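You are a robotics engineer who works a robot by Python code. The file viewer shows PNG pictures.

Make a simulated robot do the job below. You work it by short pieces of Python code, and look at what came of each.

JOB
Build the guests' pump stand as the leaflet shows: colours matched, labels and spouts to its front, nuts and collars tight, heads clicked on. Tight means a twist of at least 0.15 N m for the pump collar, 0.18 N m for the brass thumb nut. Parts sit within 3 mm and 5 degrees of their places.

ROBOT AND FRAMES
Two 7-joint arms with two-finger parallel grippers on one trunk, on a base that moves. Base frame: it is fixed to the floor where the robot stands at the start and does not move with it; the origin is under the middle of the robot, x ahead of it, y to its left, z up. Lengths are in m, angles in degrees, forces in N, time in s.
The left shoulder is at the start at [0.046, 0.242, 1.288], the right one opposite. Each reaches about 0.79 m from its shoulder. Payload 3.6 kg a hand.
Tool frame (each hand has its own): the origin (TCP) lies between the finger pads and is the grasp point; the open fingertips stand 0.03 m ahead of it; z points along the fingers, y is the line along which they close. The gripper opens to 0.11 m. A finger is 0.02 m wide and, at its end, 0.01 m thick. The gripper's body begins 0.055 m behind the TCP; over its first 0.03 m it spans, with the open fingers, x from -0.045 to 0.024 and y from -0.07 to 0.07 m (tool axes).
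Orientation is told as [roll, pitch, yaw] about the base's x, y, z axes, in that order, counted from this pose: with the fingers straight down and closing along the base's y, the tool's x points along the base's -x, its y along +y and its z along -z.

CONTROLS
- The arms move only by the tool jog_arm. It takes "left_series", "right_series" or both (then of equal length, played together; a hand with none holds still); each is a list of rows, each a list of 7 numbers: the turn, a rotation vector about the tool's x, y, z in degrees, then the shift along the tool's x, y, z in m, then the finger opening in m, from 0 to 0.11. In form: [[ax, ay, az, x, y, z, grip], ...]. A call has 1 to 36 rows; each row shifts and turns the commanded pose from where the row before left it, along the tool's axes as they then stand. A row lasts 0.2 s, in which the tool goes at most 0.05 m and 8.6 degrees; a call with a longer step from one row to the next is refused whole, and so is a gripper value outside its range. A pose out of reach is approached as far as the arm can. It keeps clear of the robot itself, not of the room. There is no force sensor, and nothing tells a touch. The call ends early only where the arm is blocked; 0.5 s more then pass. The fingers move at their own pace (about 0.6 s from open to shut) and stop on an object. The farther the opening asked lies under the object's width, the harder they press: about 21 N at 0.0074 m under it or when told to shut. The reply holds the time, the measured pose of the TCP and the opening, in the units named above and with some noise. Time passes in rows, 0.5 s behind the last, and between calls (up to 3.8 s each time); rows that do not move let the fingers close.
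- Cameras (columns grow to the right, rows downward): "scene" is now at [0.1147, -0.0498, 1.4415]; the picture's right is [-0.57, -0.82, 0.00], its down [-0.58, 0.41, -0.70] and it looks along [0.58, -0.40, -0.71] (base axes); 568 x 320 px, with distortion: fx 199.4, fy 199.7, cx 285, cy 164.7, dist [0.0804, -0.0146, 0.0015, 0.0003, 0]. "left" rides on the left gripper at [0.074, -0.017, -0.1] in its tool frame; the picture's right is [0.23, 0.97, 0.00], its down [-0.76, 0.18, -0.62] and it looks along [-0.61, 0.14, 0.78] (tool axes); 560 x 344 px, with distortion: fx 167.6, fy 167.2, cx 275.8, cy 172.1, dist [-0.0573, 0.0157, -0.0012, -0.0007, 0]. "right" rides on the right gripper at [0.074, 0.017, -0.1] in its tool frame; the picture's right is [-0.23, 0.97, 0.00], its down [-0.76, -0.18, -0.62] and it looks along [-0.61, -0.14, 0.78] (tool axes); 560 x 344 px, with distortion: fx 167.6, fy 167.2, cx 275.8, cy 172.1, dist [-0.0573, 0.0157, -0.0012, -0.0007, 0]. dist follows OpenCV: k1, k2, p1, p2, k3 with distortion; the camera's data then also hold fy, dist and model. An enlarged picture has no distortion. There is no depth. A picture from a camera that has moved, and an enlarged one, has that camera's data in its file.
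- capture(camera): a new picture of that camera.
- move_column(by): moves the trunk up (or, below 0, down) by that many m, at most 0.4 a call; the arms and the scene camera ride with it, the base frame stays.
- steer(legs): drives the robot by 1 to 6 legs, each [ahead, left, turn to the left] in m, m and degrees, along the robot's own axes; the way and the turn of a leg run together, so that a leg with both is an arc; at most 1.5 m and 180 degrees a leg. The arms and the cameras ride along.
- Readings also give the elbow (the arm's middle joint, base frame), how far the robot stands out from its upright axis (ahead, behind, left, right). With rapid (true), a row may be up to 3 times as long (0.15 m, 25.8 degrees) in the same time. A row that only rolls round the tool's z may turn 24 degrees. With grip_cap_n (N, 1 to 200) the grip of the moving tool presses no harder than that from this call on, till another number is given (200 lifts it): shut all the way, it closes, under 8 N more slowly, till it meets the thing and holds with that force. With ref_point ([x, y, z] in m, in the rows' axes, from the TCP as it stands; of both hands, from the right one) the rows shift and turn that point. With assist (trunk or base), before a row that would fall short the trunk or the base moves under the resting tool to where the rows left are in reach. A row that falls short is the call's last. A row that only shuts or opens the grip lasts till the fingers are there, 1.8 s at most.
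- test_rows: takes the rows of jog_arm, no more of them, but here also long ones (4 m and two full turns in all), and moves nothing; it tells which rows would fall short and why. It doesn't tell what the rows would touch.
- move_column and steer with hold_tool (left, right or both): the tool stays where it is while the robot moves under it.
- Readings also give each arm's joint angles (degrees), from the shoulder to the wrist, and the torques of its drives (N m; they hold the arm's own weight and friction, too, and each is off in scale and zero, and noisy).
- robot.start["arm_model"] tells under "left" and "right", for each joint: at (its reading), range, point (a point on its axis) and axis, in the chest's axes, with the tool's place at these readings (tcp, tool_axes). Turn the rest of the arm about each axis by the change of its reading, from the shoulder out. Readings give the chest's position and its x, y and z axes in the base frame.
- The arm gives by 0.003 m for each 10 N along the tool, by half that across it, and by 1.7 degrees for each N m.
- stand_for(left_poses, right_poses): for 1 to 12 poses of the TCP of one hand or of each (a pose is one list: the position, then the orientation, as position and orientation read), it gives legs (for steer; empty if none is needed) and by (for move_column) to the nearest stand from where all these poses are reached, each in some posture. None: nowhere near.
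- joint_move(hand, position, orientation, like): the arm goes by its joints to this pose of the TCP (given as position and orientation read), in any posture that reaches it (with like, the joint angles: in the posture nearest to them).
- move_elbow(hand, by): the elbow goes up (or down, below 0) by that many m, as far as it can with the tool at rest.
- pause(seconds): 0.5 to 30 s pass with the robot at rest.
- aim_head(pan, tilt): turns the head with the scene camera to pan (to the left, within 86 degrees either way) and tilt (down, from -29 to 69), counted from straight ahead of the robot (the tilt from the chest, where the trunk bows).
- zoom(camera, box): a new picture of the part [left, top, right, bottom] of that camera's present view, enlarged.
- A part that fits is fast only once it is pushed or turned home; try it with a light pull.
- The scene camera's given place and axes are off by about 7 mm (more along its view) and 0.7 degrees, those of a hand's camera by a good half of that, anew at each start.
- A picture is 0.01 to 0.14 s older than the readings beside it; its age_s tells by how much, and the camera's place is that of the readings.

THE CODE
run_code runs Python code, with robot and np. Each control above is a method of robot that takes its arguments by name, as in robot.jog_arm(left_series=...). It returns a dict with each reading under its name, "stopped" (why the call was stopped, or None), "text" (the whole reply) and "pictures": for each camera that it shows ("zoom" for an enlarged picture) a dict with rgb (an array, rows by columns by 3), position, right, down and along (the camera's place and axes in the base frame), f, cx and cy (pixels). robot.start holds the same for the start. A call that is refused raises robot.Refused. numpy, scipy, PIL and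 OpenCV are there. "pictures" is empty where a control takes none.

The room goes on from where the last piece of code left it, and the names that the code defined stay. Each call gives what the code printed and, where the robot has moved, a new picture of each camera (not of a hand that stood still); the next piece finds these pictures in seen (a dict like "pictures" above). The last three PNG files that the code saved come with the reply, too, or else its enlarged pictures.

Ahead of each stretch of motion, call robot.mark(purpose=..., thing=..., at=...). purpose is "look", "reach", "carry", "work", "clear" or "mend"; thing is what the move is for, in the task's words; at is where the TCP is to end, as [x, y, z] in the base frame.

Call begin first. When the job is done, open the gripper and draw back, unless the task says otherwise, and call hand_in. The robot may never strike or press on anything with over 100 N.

Request:
begin()

```text
The code runs in /workdir/runs/start0.
time: 0.0
left_position: [0.4914, 0.3556, 1.1495]
left_orientation: [0.0, -0.1, 0.0]
left_gripper_width: 0.1098
left_joint angles: [89.0, 56.8, -73.4, 91.2, 133.3, -128.3, 79.6]
left_joint torques: [16.3, -0.21, 6.3, 0.39, 0.11, 0.16, 0.13]
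left_elbow: [0.2407, 0.4858, 1.2813]
right_position: [0.2732, -0.3879, 1.1638]
right_orientation: [0.0, 0.0, 0.0]
right_gripper_width: 0.1099
right_joint angles: [20.1, 121.9, -17.9, 136.2, -90.7, 81.7, -171.0]
right_joint torques: [4.23, 6.47, 5.19, -2.96, 0.01, 0.03, 0.0]
right_elbow: [0.0315, -0.5073, 1.4474]
trunk travel left (down, up): [-0.403, 0.36]
robot x, y, heading: [0.0013, -0.0007, 0.3]
stands out: [0.541, 0.27, 0.558, 0.59]
chest position: [0.0272, -0.0006, 1.2887]
chest axes: [[0.9975, 0.0, -0.0714], [0.0, 1.0, 0.0], [0.0714, 0.0, 0.9975]]
head pan, tilt: [-34.9, 45.3]
at 0 s; pictures: scene, right, left
```

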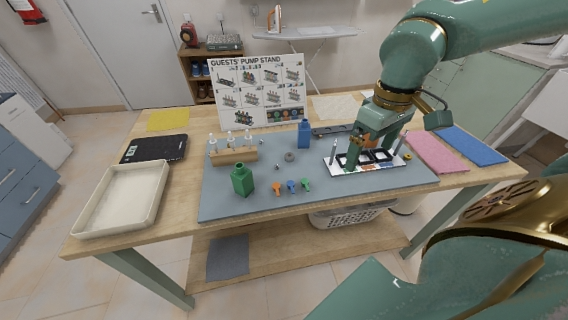

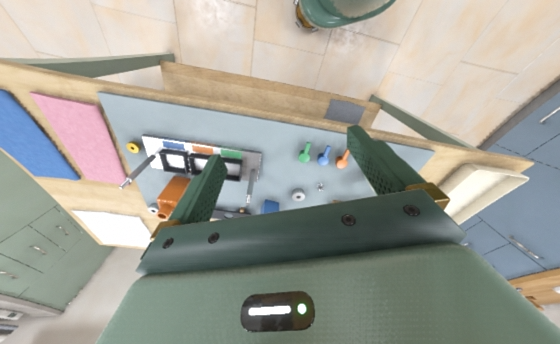

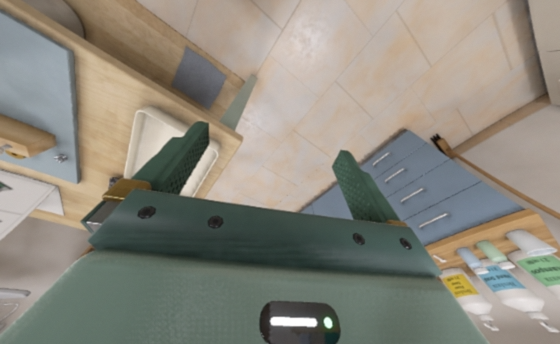

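```python
import numpy as np, cv2
from PIL import Image
print(robot.start.keys())
for k,v in robot.start['pictures'].items():
    print(k,{a:(b if a!='rgb' else b.shape) for a,b in v.items()})
print(robot.start['arm_model'])
r=robot.zoom(camera='scene',box=[200,45,320,135])
print({a:(b if a!='rgb' else b.shape) for a,b in r['pictures']['zoom'].items()})
r=robot.zoom(camera='scene',box=[195,115,325,205])
r=robot.zoom(camera='scene',box=[300,105,430,195])
```

```text
dict_keys(['stopped', 'text', 'time', 'left_position', 'left_orientation', 'left_gripper_width', 'left_joint angles', 'left_joint torques', 'left_elbow', 'right_position', 'right_orientation', 'right_gripper_width', 'right_joint angles', 'right_joint torques', 'right_elbow', 'trunk travel left (down, up)', 'robot x, y, heading', 'stands out', 'chest position', 'chest axes', 'head pan, tilt', 'pictures', 'arm_model'])
scene {'position': array([ 0.1147, -0.0498,  1.4415]), 'right': array([-5.727e-01, -8.198e-01,  2.000e-04]), 'down': array([-0.5828,  0.407 , -0.7033]), 'along': array([ 0.5765, -0.4029, -0.7109]), 'f': 199.4, 'cx': 285.0, 'cy': 164.7, 'fy': 199.7, 'dist': array([ 0.0804, -0.0146,  0.0015,  0.0003,  0.    ]), 'model': 'radial', 'age_s': 0.017, 'rgb': (320, 568, 3)}
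right {'position': array([ 0.1999, -0.3708,  1.2649]), 'right': array([ 0.2277,  0.9737, -0.0019]), 'down': array([ 0.7612, -0.1768,  0.6238]), 'along': array([ 0.6072, -0.1434, -0.7815]), 'f': 167.6, 'cx': 275.8, 'cy': 172.1, 'fy': 167.2, 'dist': array([-0.0573,  0.0157, -0.0012, -0.0007,  0.    ]), 'model': 'radial', 'age_s': 0.023, 'rgb': (344, 560, 3)}
left {'position': array([0.4176, 0.3398, 1.2492]), 'right': array([-2.269e-01,  9.739e-01, -6.000e-04]), 'down': array([0.7612, 0.1778, 0.6237]), 'along': array([ 0.6075,  0.1411, -0.7817]), 'f': 167.6, 'cx': 275.8, 'cy': 172.1, 'fy': 167.2, 'dist': array([-0.0573,  0.0157, -0.0012, -0.0007,  0.    ]), 'model': 'radial', 'age_s': 0.042, 'rgb': (344, 560, 3)}
{'left': {'at': [88.96, 56.84, -73.35, 91.23, 133.29, -128.27, 79.64], 'range': [[-66.0, 170.0], [-23.0, 147.0], [-147.0, 147.0], [2.0, 144.0], [-164.0, 164.0], [-164.0, 164.0], [-172.0, 172.0]], 'point': [[0.0195, 0.1737, 0.0002], [0.0195, 0.2417, 0.0002], [0.0707, 0.3201, -0.0007], [0.2137, 0.4876, 0.0051], [0.3034, 0.4618, 0.0301], [0.4591, 0.3557, 0.0834], [0.4631, 0.3556, 0.0286]], 'axis': [[0.0, -1.0, 0.0], [0.0178, 0.0, 0.9998], [-0.5469, -0.8372, 0.0098], [0.2227, -0.1567, -0.9622], [-0.7951, 0.5419, -0.2723], [-0.8855, -0.1563, 0.4376], [-0.072, 0.0002, 0.9974]], 'slides': [False, False, False, False, False, False, False], 'tcp': [0.4728, 0.3556, -0.1061], 'tool_axes': [[-0.9974, -0.0009, -0.072], [-0.0008, 1.0, -0.0002], [0.072, -0.0002, -0.9974]]}, 'right': {'at': [20.14, 121.91, -17.9, 136.2, -90.67, 81.73, -170.98], 'range': [[-66.0, 170.0], [-23.0, 147.0], [-147.0, 147.0], [2.0, 144.0], [-164.0, 164.0], [-164.0, 164.0], [-172.0, 172.0]], 'point': [[0.0195, -0.1737, 0.0002], [0.0195, -0.2417, 0.0002], [0.0025, -0.3211, 0.0467], [-0.0086, -0.5113, 0.1575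], [0.0832, -0.4857, 0.1415], [0.2422, -0.3877, 0.0826], [0.2462, -0.3877, 0.0278]], 'axis': [[0.0, -1.0, 0.0], [-0.9388, 0.0, -0.3446], [-0.1822, -0.8488, 0.4963], [0.0102, 0.5031, 0.8642], [0.812, 0.5002, -0.3008], [-0.0993, 0.8553, -0.5085], [0.0714, 0.0001, -0.9975]], 'slides': [False, False, False, False, False, False, False], 'tcp': [0.2558, -0.3877, -0.1069], 'tool_axes': [[-0.9975, 0.0005, -0.0714], [0.0005, 1.0, 0.0001], [0.0714, 0.0001, -0.9975]]}}
{'position': array([ 0.1147, -0.0498,  1.4415]), 'right': array([-5.727e-01, -8.198e-01,  2.000e-04]), 'down': array([-0.5828,  0.407 , -0.7033]), 'along': array([ 0.5765, -0.4029, -0.7109]), 'f': 727.9, 'cx': 373.2, 'cy': 425.8, 'age_s': 0.017, 'rgb': (319, 568, 3)}
at 0 s; pictures: 002_zoom.png, 003_zoom.png, 004_zoom.png
```

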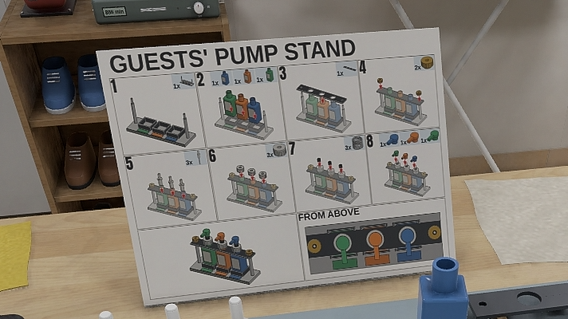

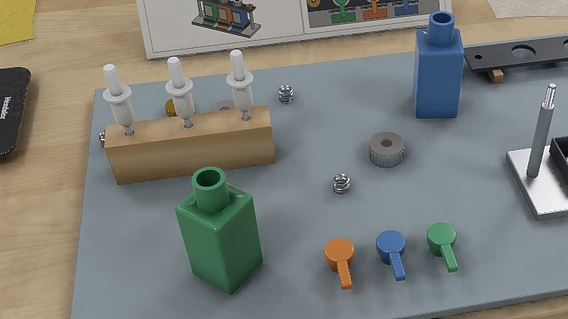

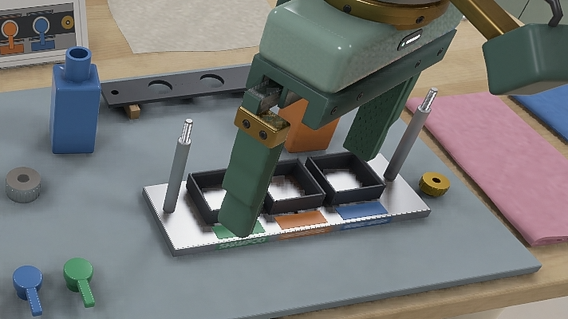

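```python
def Z(cam,box,name=None,scale=2):
    r=robot.zoom(camera=cam,box=list(box)); p=r['pictures']['zoom']
    if name:
        im=Image.fromarray(p['rgb']); im=im.resize((im.width*scale,im.height*scale),Image.LANCZOS); im.save(name)
    return p
Z('scene',[206,56,262,90],'a.png');Z('scene',[255,52,311,88],'b.png');Z('scene',[210,82,266,114],'c.png')
```

```text
at 0 s; pictures: a.png, b.png, c.png
```

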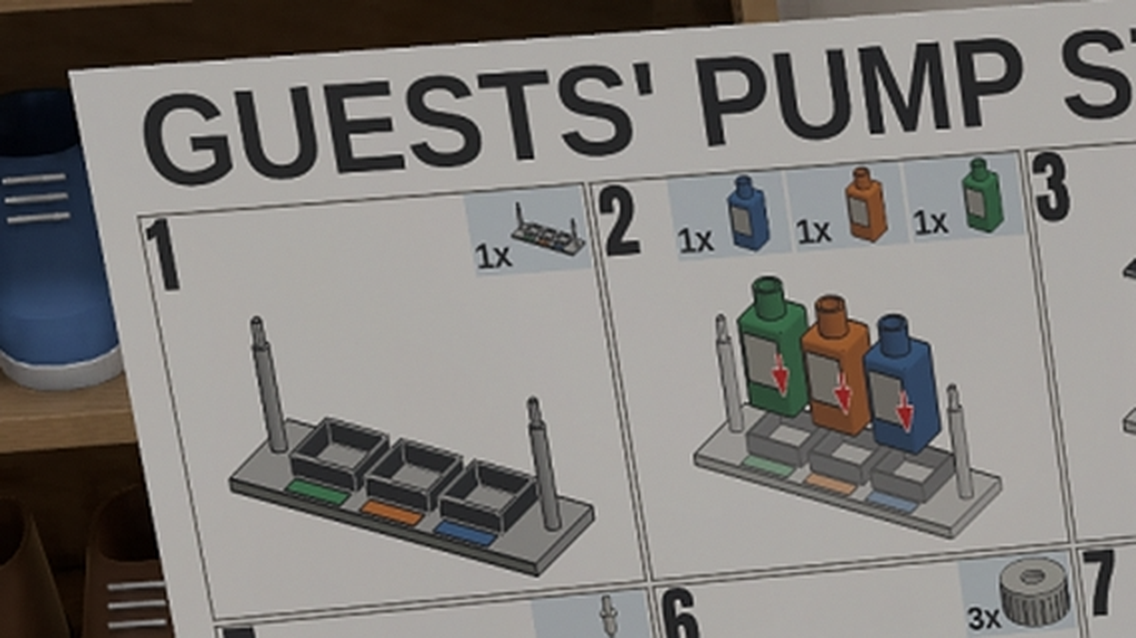

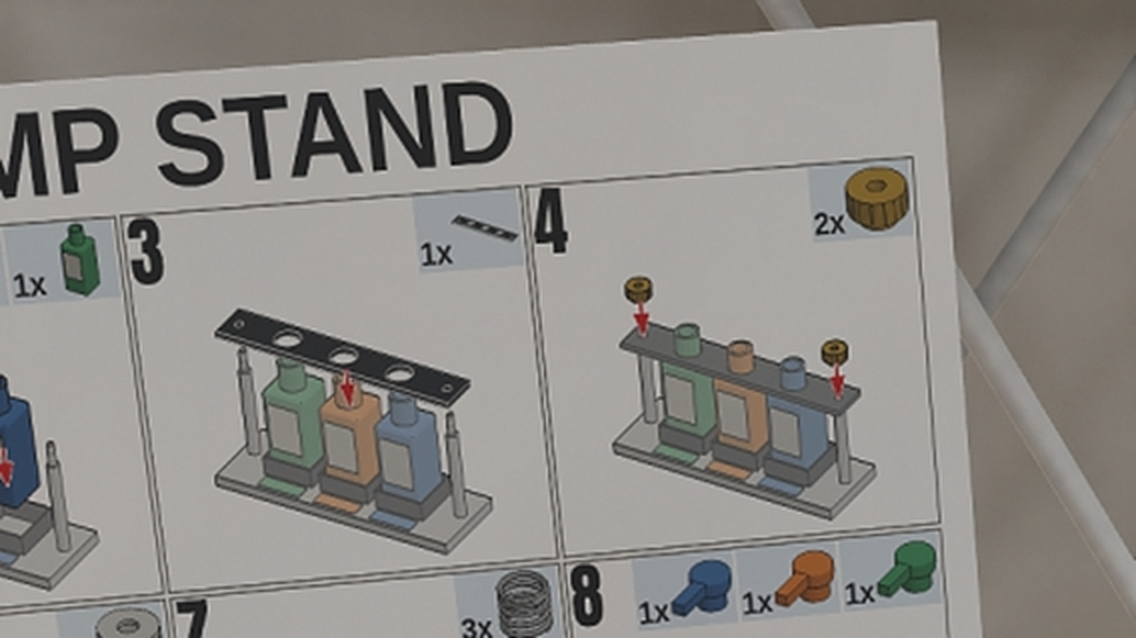

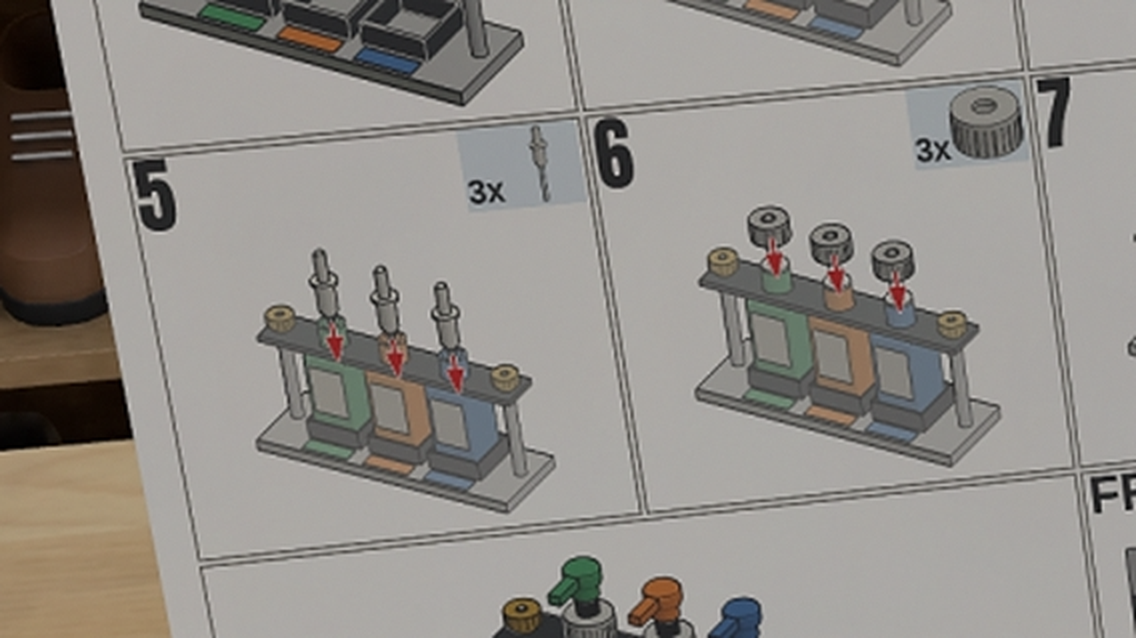

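```python
Z('scene',[255,80,311,112],'a.png');Z('scene',[214,104,270,136],'b.png');Z('scene',[258,100,314,132],'c.png')
```

```text
at 0 s; pictures: a.png, b.png, c.png
```

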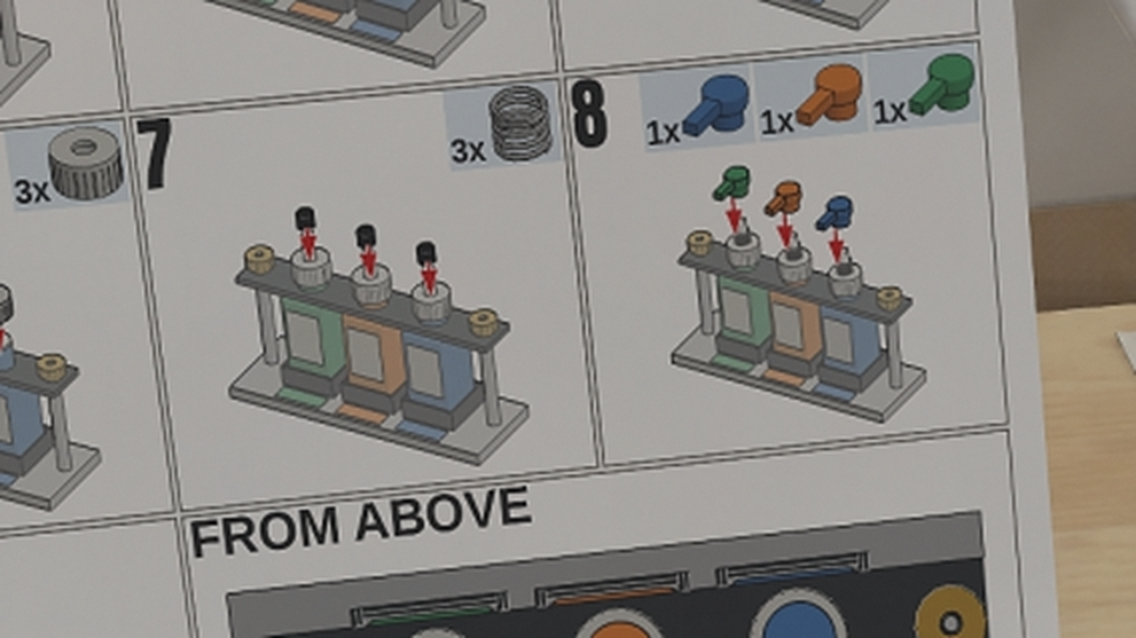

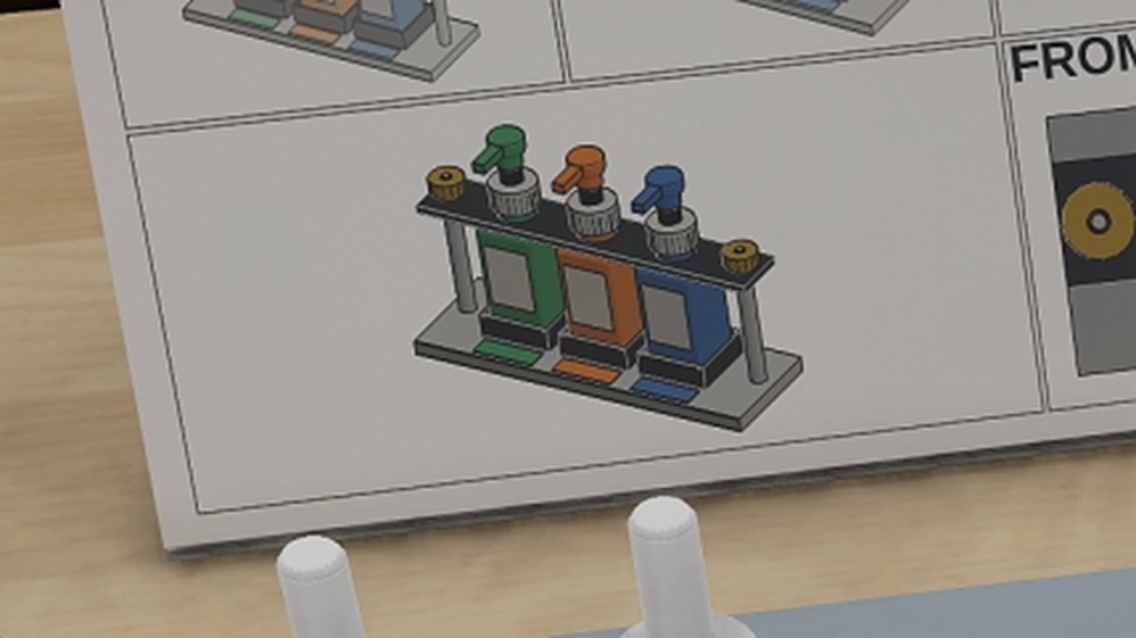

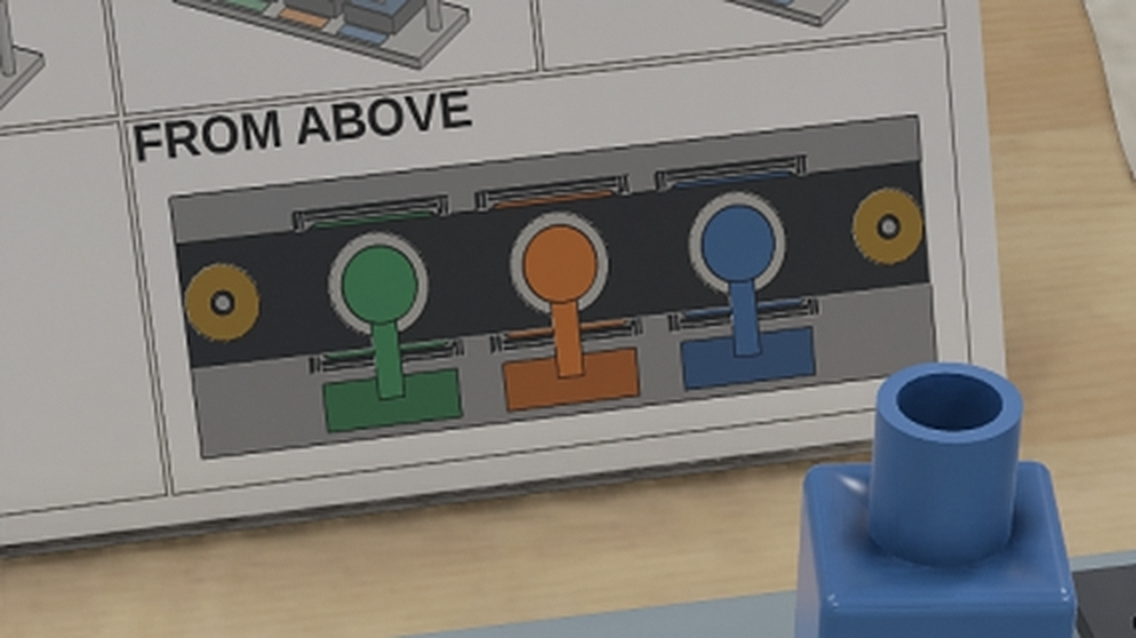

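```python
Z('scene',[200,122,280,167],'a.png');Z('right',[100,110,280,230],'b.png');Z('right',[230,120,410,230],'c.png')
```

```text
at 0 s; pictures: a.png, b.png, c.png
```

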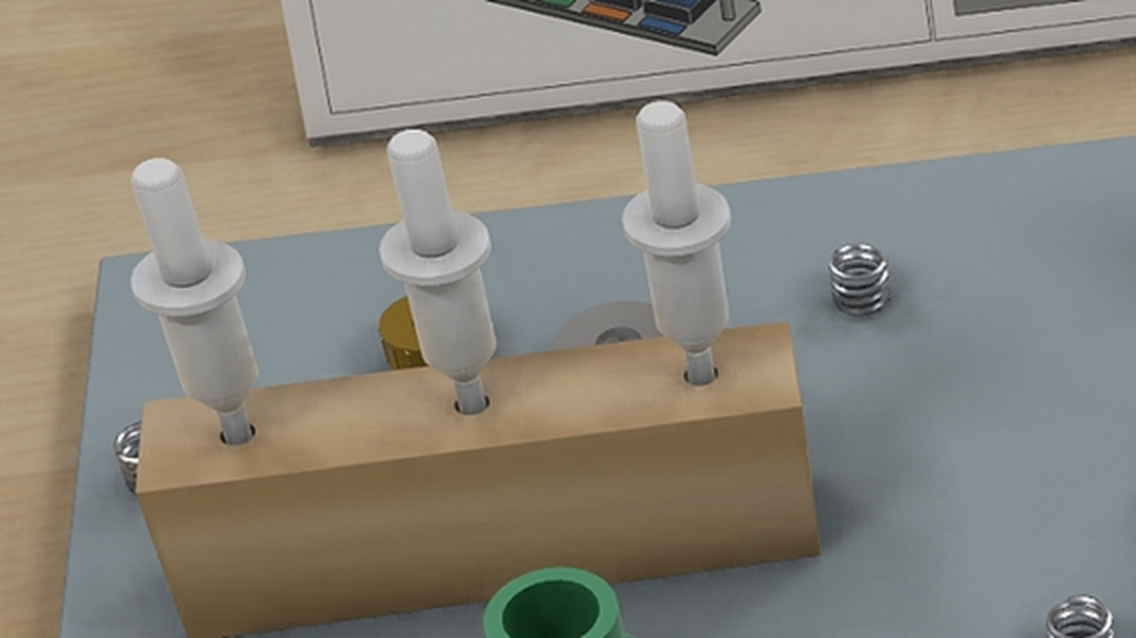

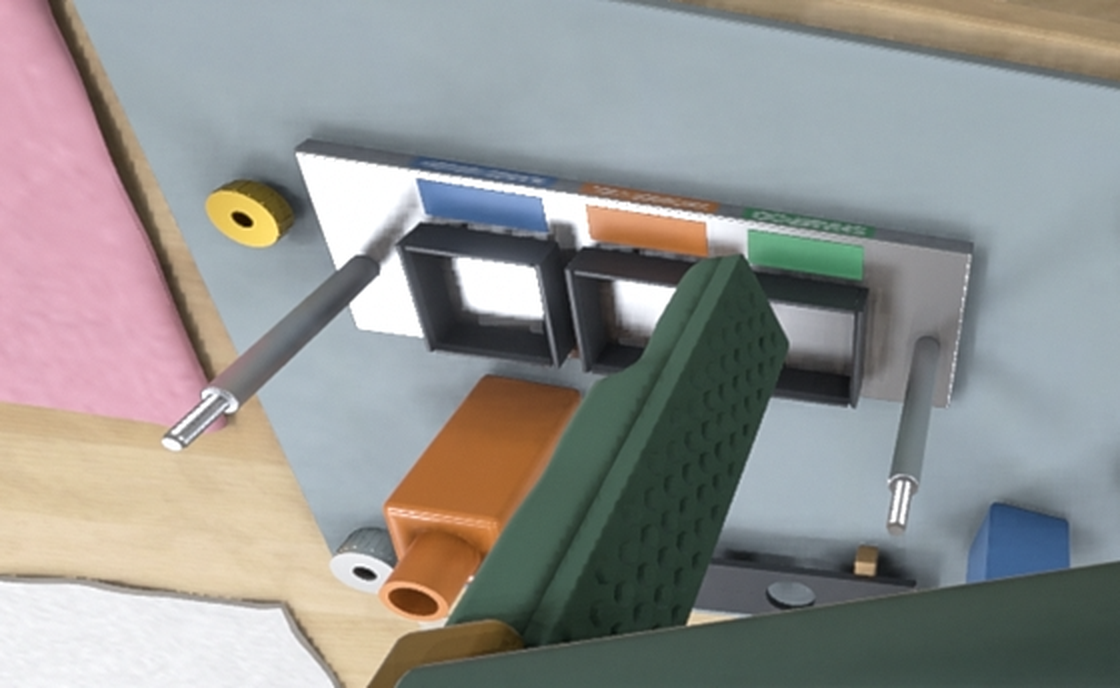

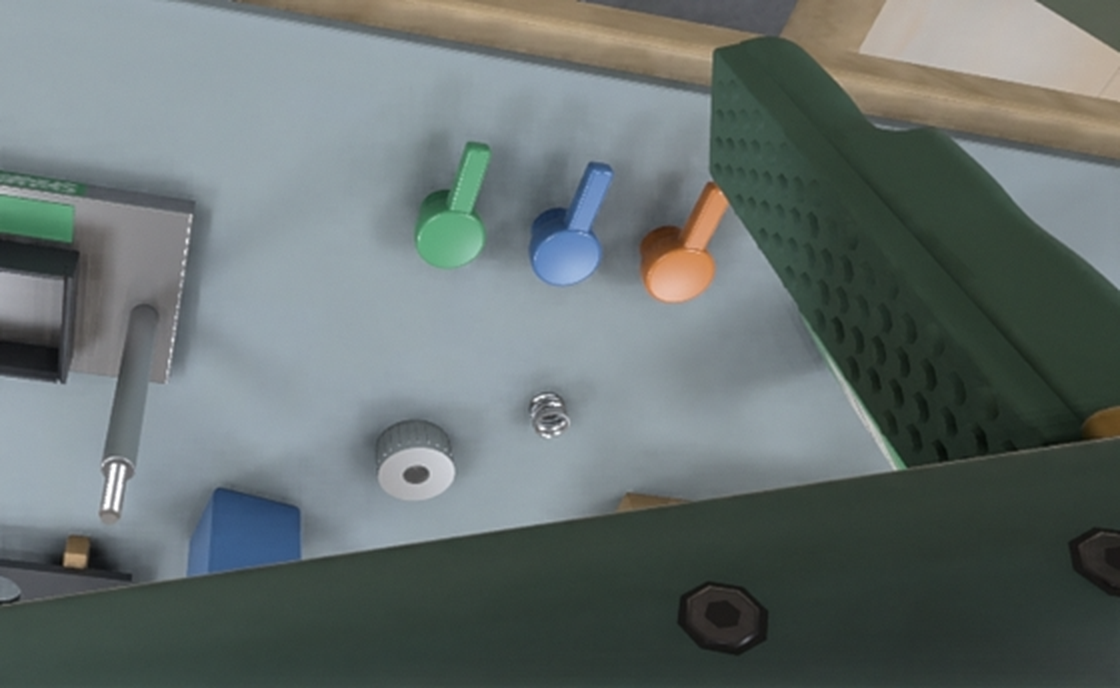

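```python
from scipy.spatial.transform import Rotation as Rot
from PIL import ImageDraw
np.set_printoptions(precision=4,suppress=True,linewidth=150)
def ray(p,u,v):
    fx=p['f'];fy=p.get('fy',fx)
    if 'dist' in p and p['dist'] is not None:
        K=np.array([[fx,0,p['cx']],[0,fy,p['cy']],[0,0,1.]])
        x,y=cv2.undistortPointsIter(np.array([[[u,v]]],float),K,np.array(p['dist'],float),None,None,(cv2.TERM_CRITERIA_COUNT|cv2.TERM_CRITERIA_EPS,100,1e-9))[0,0]
    else: x,y=(u-p['cx'])/fx,(v-p['cy'])/fy
    d=x*np.array(p['right'])+y*np.array(p['down'])+np.array(p['along'])
    return np.array(p['position'],float),d/np.linalg.norm(d)
def proj(p,X):
    X=np.atleast_2d(X)-p['position']
    c=np.stack([X@p['right'],X@p['down'],X@p['along']],1)
    x=c[:,0]/c[:,2];y=c[:,1]/c[:,2]
    fx=p['f'];fy=p.get('fy',fx)
    if 'dist' in p:
        k1,k2,p1,p2,k3=p['dist'];r2=x*x+y*y;s=1+k1*r2+k2*r2*r2+k3*r2**3
        x,y=x*s+2*p1*x*y+p2*(r2+2*x*x),y*s+p1*(r2+2*y*y)+2*p2*x*y
    return np.stack([x*fx+p['cx'],y*fy+p['cy']],1)
def onz(p,u,v,z):
    o,d=ray(p,u,v);return o+d*(z-o[2])/d[2]
def tri(*rs):
    A=np.zeros((3,3));b=np.zeros(3)
    for o,d in rs:
        M=np.eye(3)-np.outer(d,d);A+=M;b+=M@o
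    X=np.linalg.solve(A,b)
    return X,[float(np.linalg.norm(np.cross(X-o,d))) for o,d in rs]
def save(p,name,scale=2,grid=0):
    im=Image.fromarray(p['rgb']); im=im.resize((im.width*scale,im.height*scale),Image.LANCZOS)
    im.save(name)
def S(p,u,v,s=2): # ray from a pixel of the s-times saved picture
    return ray(p,(u+.5)/s-.5,(v+.5)/s-.5)
P={}
P['s_base']=Z('scene',[315,125,425,187],'a.png')
P['r_base']=Z('right',[100,110,280,230],'b.png')
P['s_mid']=Z('scene',[225,140,335,202],'c.png')
P['r_mid']=Z('right',[230,120,410,230])
for k in P: print(k,P[k]['f'],P[k]['cx'],P[k]['cy'],P[k]['rgb'].shape)
```

```text
s_base 1032.6 -143.9 204.3 (319, 568, 3)
r_base 456.2 525.2 176.8 (344, 560, 3)
s_mid 1030.0 309.3 127.4 (319, 568, 3)
r_mid 502.8 139.8 161.9 (344, 560, 3)
at 0 s; pictures: a.png, b.png, c.png
```

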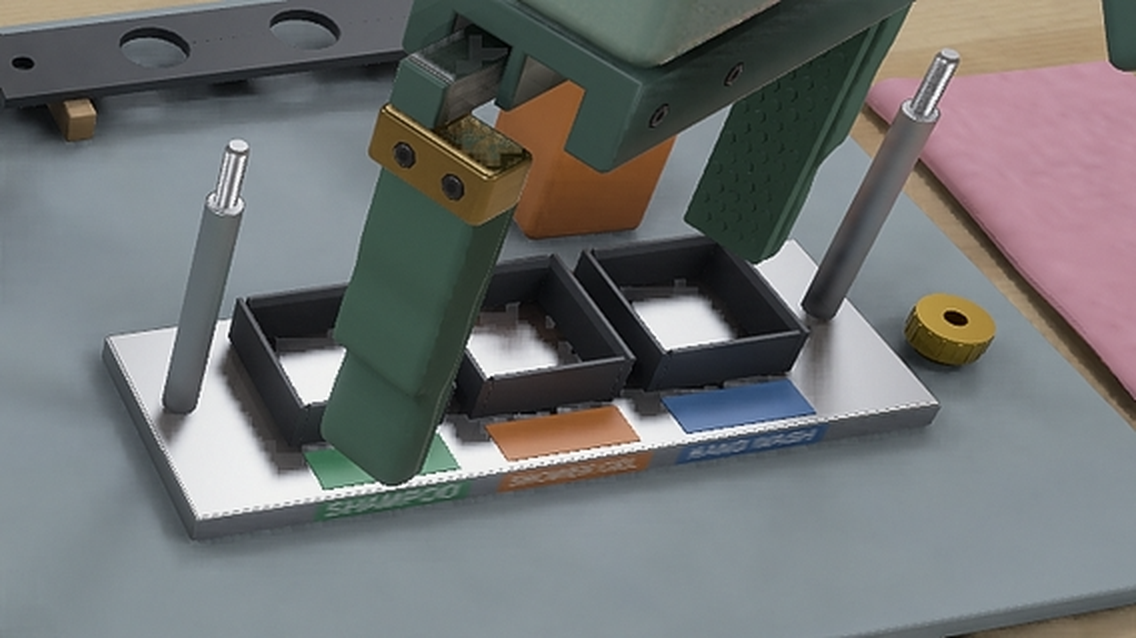

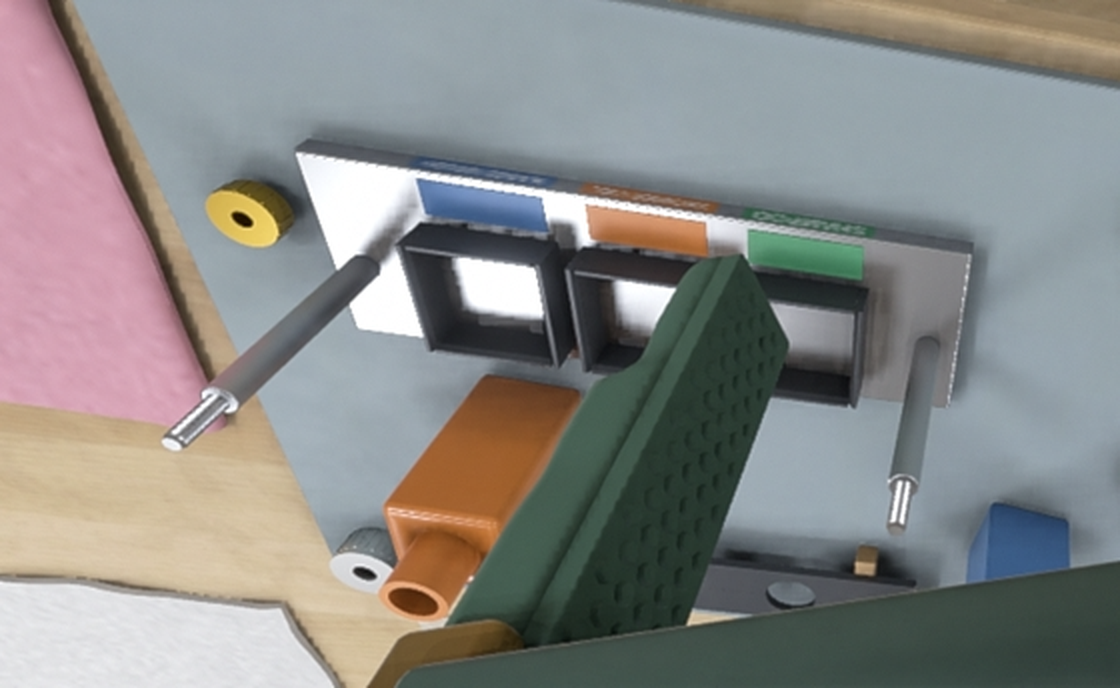

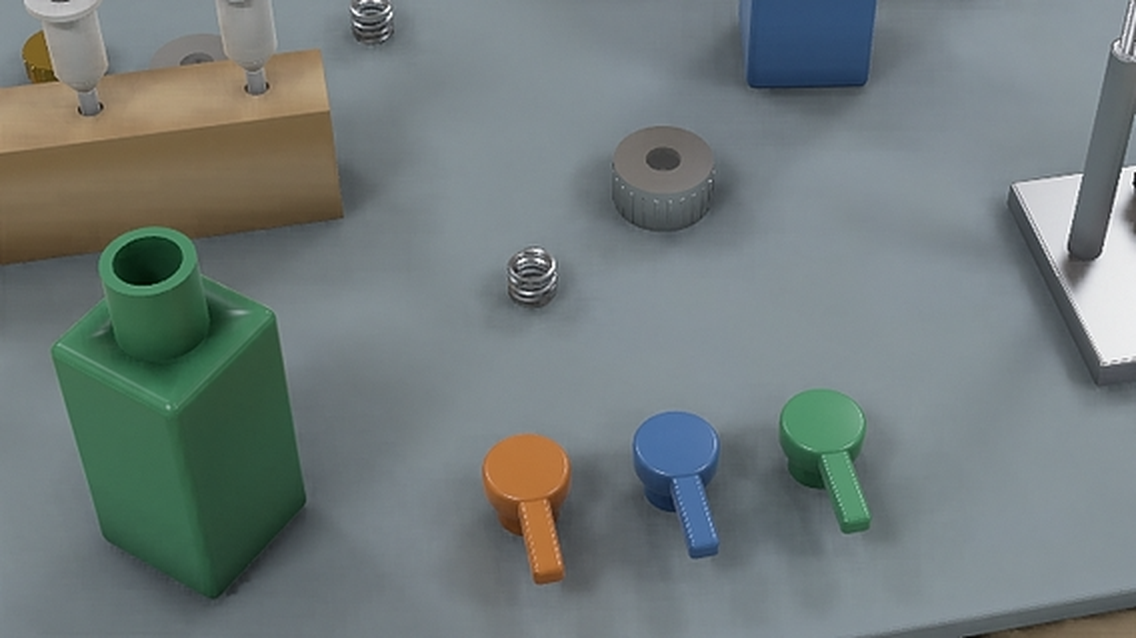

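```python
pairs={'postL_top':((237,146),(897,528),'base'),'postR_top':((948,54),(173,443),'base'),
'postL_sh':((225,203),(904,482),'base'),'postR_sh':((921,109),(218,401),'base'),
'FL':((195,518),(972,253),'base'),'FR':((939,405),(296,152),'base'),'BL':((105,338),(946,405),'base'),'BR':((793,240),(357,329),'base'),
'nutR':((955,317),(241,218),'base'),
'blueTagFL':((683,433),(541,199),'base'),'blueTagFR':((816,413),(416,179),'base'),
'collar':((663,158),(415,474),'mid'),'hg':((822,417),(450,239),'mid'),'hb':((676,439),(565,256),'mid'),'ho':((526,463),(678,274),'mid'),'spr':((533,263),(551,422),'mid')}
T={}
for k,(a,b,n) in pairs.items():
    X,e=tri(S(P['s_'+n],*a),S(P['r_'+n],*b));T[k]=X;print(k,X,np.round(e,4))
print(np.linalg.norm(T['postL_top']-T['postR_top']),np.linalg.norm(T['FL']-T['FR']),np.linalg.norm(T['FL']-T['BL']))
```

```text
postL_top [ 0.4518 -0.4912  1.0293] [0.0015 0.0015]
postR_top [ 0.3553 -0.7412  1.0202] [0.002 0.002]
postL_sh [ 0.4518 -0.4918  1.005 ] [0.0013 0.0013]
postR_sh [ 0.3588 -0.7511  0.99  ] [0.0021 0.0021]
FL [ 0.4087 -0.4574  0.91  ] [0.001 0.001]
FR [ 0.3015 -0.7452  0.8873] [0.0013 0.0013]
BL [ 0.497  -0.4974  0.9064] [0.0018 0.0018]
BR [ 0.3926 -0.7851  0.8877] [0.0024 0.0024]
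nutR [ 0.3254 -0.7948  0.8878] [0.0004 0.0004]
blueTagFL [ 0.3438 -0.6433  0.8972] [0.0014 0.0014]
blueTagFR [ 0.3224 -0.693   0.8964] [0.0014 0.0014]
collar [ 0.5731 -0.3898  0.9197] [0.0022 0.0022]
hg [ 0.4368 -0.3559  0.923 ] [0.0009 0.0009]
hb [ 0.4563 -0.3109  0.9231] [0.0006 0.0006]
ho [ 0.4761 -0.2655  0.923 ] [0.0007 0.0007]
spr [ 0.5577 -0.3213  0.9153] [0.0014 0.0014]
0.26813172988189 0.30793180743370524 0.09697858363042193
at 0 s; pictures: none, as the robot has not moved
```

```python
sc=robot.start['pictures']['scene']
for k,(u,v) in {'tabFL':(59,252),'tabFR':(529,170),'matFL':(197,221),'matFR':(440,181),'matBL':(208,134),'legFL_floor':(193,308)}.items():
    print(k,onz(sc,u,v,0.895 if 'mat' in k else (0.885 if 'tab' in k else 0)))
def ortho(p,z,x0,x1,y0,y1,res=0.001):
    xs=np.arange(x1,x0,-res);ys=np.arange(y1,y0,-res)
    X,Y=np.meshgrid(xs,ys,indexing='ij')
    uv=proj(p,np.stack([X.ravel(),Y.ravel(),np.full(X.size,z)],1)).astype(np.float32)
    return cv2.remap(p['rgb'],uv[:,0].reshape(X.shape),uv[:,1].reshape(X.shape),cv2.INTER_CUBIC)
pz=Z('scene',[180,90,460,240])
im=ortho(pz,0.895,0.1,1.0,-1.1,0.1).copy()
for x in np.arange(0.1,1.01,0.1):
    r=int((1.0-x)*1000);cv2.line(im,(0,r),(1200,r),(255,0,0),1);cv2.putText(im,'%.1f'%x,(0,r-2),0,0.5,(255,0,0))
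for y in np.arange(-1.1,0.11,0.1):
    c=int((0.1-y)*1000);cv2.line(im,(c,0),(c,900),(255,0,0),1);cv2.putText(im,'%.1f'%y,(c,15),0,0.5,(255,0,0))
Image.fromarray(im).save('a.png')
Z('scene',[285,110,365,155],'b.png')
Z('right',[130,160,230,230],'c.png')
```

```text
tabFL [0.6423 0.2985 0.885 ]
tabFR [ 0.0492 -1.0624  0.885 ]
matFL [ 0.5153 -0.0112  0.895 ]
matFR [ 0.1889 -0.7519  0.895 ]
matBL [ 0.9142 -0.1874  0.895 ]
legFL_floor [0.6353 0.2358 0.    ]
at 0 s; pictures: a.png, b.png, c.png
```

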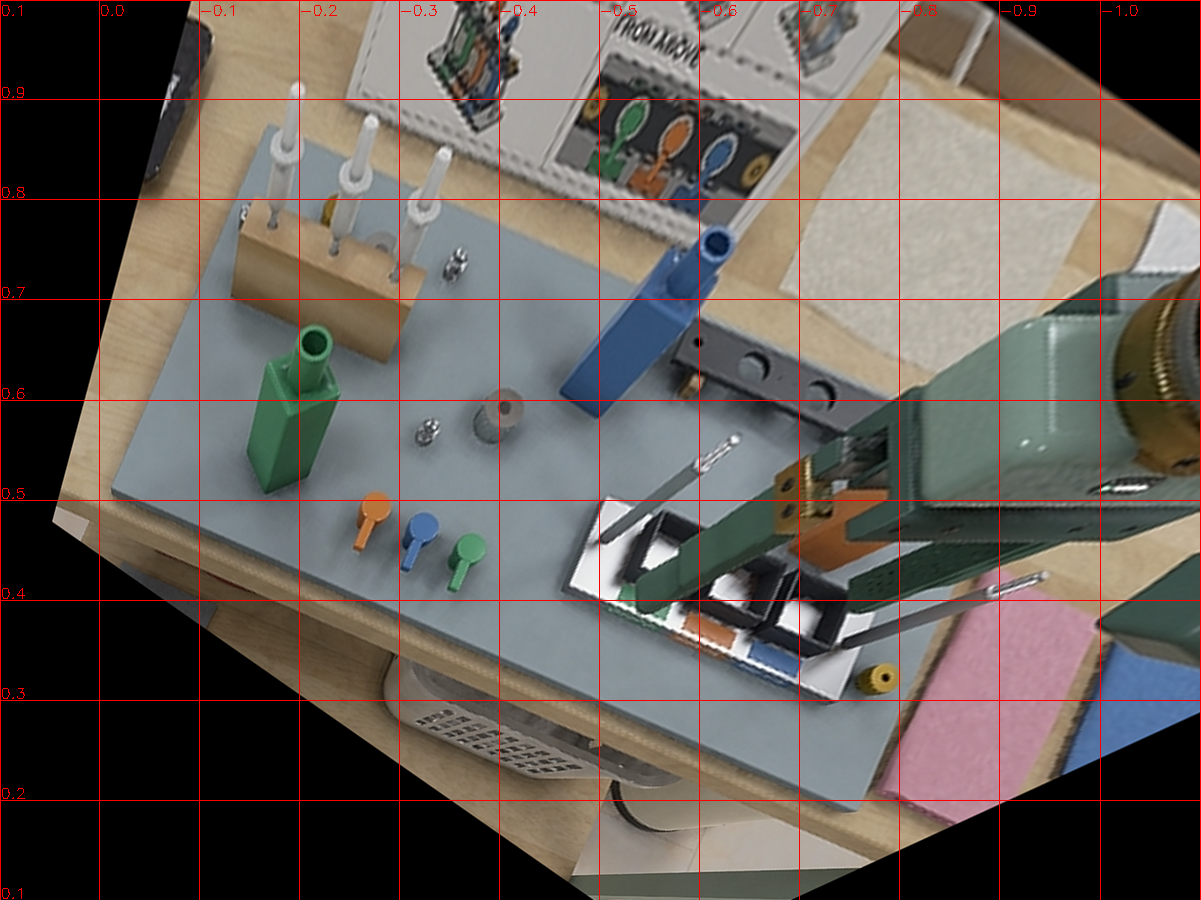

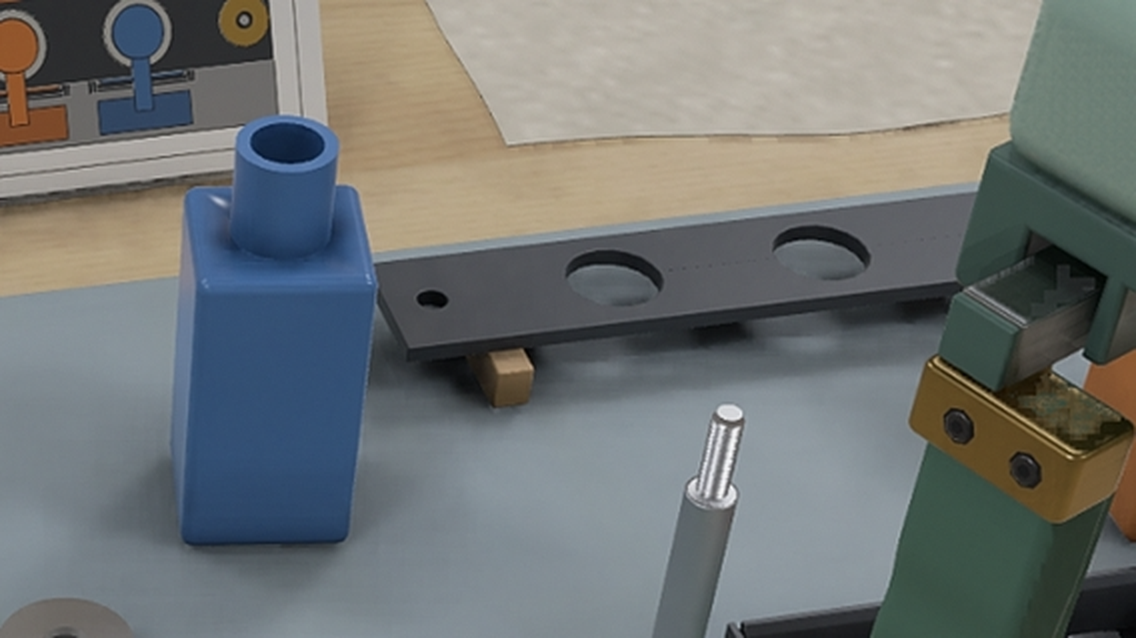

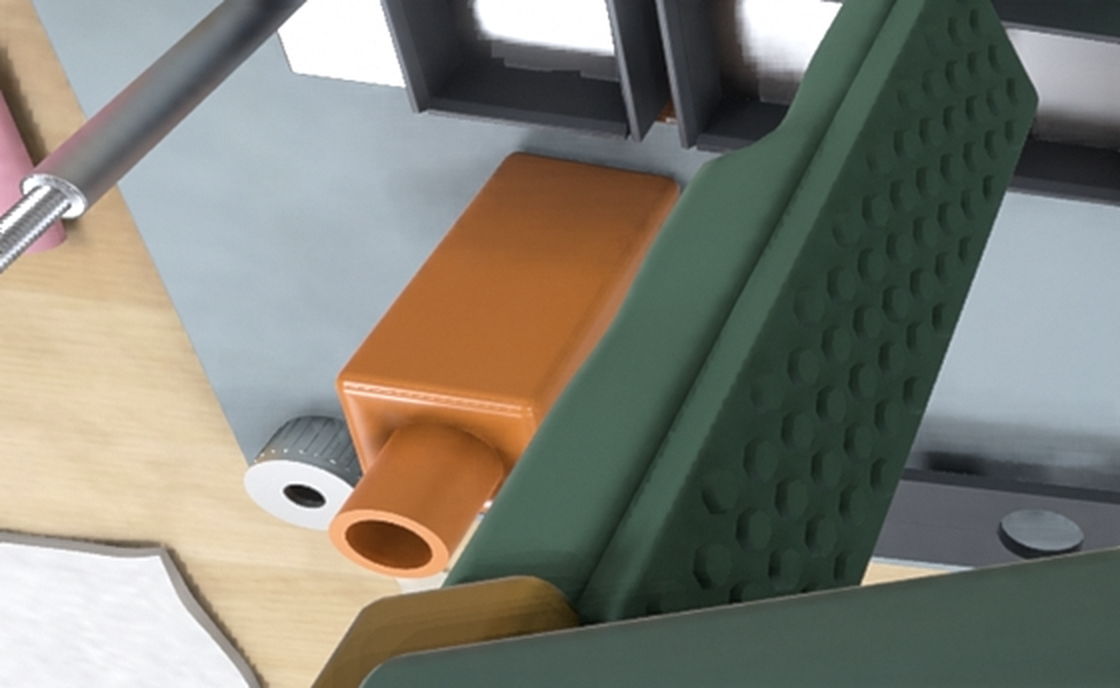

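```python
Z('right',[260,0,420,98],'a.png')
th=np.radians(-23.5);Wd=np.array([np.cos(th),np.sin(th),0]);Ld=np.array([-np.sin(th),np.cos(th),0])
def tw(w,l,z):return w*Wd+l*Ld+np.array([0,0,z])
def wl(X):return np.array([X@Wd,X@Ld,X[2]])
def po(X,yaw=-23.5):return list(map(float,X))+[0,0,yaw]
pts={'postL':[.452,-.491,1.03],'postR':[.355,-.741,1.03],'blue':[.62,-.50,1.0],'green':[.55,-.18,1.0],'orange':[.47,-.74,1.0],'bar':[.57,-.70,.93],'nutR':[.325,-.78,.92],'nutL':[.78,-.24,.92],'colR':[.49,-.86,.92],'colL':[.74,-.275,.92],'sprL':[.77,-.14,.92],'spr2':[.73,-.35,.92],'pump1':[.70,-.155,1.12],'pump3':[.65,-.27,1.12],'b3':[.376,-.686,1.2],'b1':[.43,-.545,1.2]}
for k,v in pts.items():print(k,wl(np.array(v)))
def tryit(**kw):
    try:
        r=robot.stand_for(**kw);print(r['text'] if isinstance(r,dict) else r)
    except Exception as e:print('ERR',e)
tryit(right_poses=[po(pts[k]) for k in ['postL','postR','blue','green','orange','bar','nutR','nutL','colR','sprL','pump1','b3']])
tryit(right_poses=[po(pts[k]) for k in ['postL','postR','blue','orange','bar','nutR','colR','b3']],left_poses=[po(pts[k]) for k in ['postL','green','nutL','colL','sprL','pump1','b3','b1']])
```

```text
postL [ 0.6103 -0.27    1.03  ]
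postR [ 0.621 -0.538  1.03 ]
blue [ 0.768  -0.2113  1.    ]
green [0.5762 0.0542 1.    ]
orange [ 0.7261 -0.4912  1.    ]
bar [ 0.8018 -0.4147  0.93  ]
nutR [ 0.6091 -0.5857  0.92  ]
nutL [0.811  0.0909 0.92  ]
colR [ 0.7923 -0.5933  0.92  ]
colL [0.7883 0.0429 0.92  ]
sprL [0.762  0.1786 0.92  ]
spr2 [ 0.809  -0.0299  0.92  ]
pump1 [0.7037 0.137  1.12  ]
pump3 [0.7038 0.0116 1.12  ]
b3 [ 0.6184 -0.4792  1.2   ]
b1 [ 0.6117 -0.3283  1.2   ]
legs: [[0.225, -0.075, 0.0]]
by: -0.2
legs: None
by: None
at 0 s; pictures: scene, a.png
```

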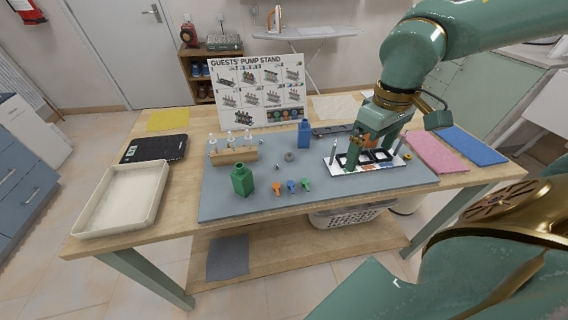

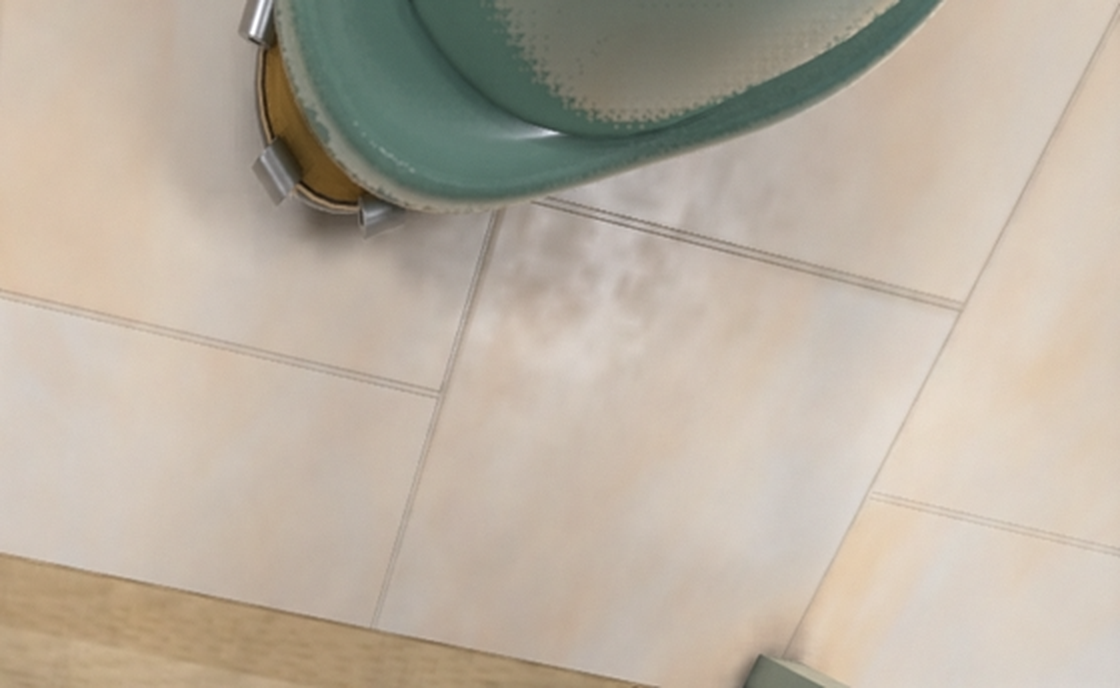

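```python
pb=Z('right',[260,0,420,98])
for n,(u,v),z in [('wheel front',(375,235),0.08),('wheel side',(255,170),0.08),('body corner',(440,212),0.2),('body corner',(440,212),0.28),('body front',(800,110),0.2),('body front',(800,110),0.28),('body side',(290,60),0.2)]:
    o,d=S(pb,u,v);print(n,z,o+d*(z-o[2])/d[2])
P['s_shelf']=Z('scene',[170,195,430,320],'a.png')
P['r_shelf']=Z('right',[140,30,420,160],'b.png')
P['l_shelf']=Z('left',[130,20,290,150],'c.png')
```

```text
wheel front 0.08 [ 0.2017 -0.1579  0.08  ]
wheel side 0.08 [ 0.1399 -0.2485  0.08  ]
body corner 0.2 [ 0.1995 -0.1318  0.2   ]
body corner 0.28 [ 0.1996 -0.1498  0.28  ]
body front 0.2 [0.2026 0.1177 0.2   ]
body front 0.28 [0.2024 0.081  0.28  ]
body side 0.2 [ 0.096  -0.2288  0.2   ]
at 0 s; pictures: a.png, b.png, c.png
```

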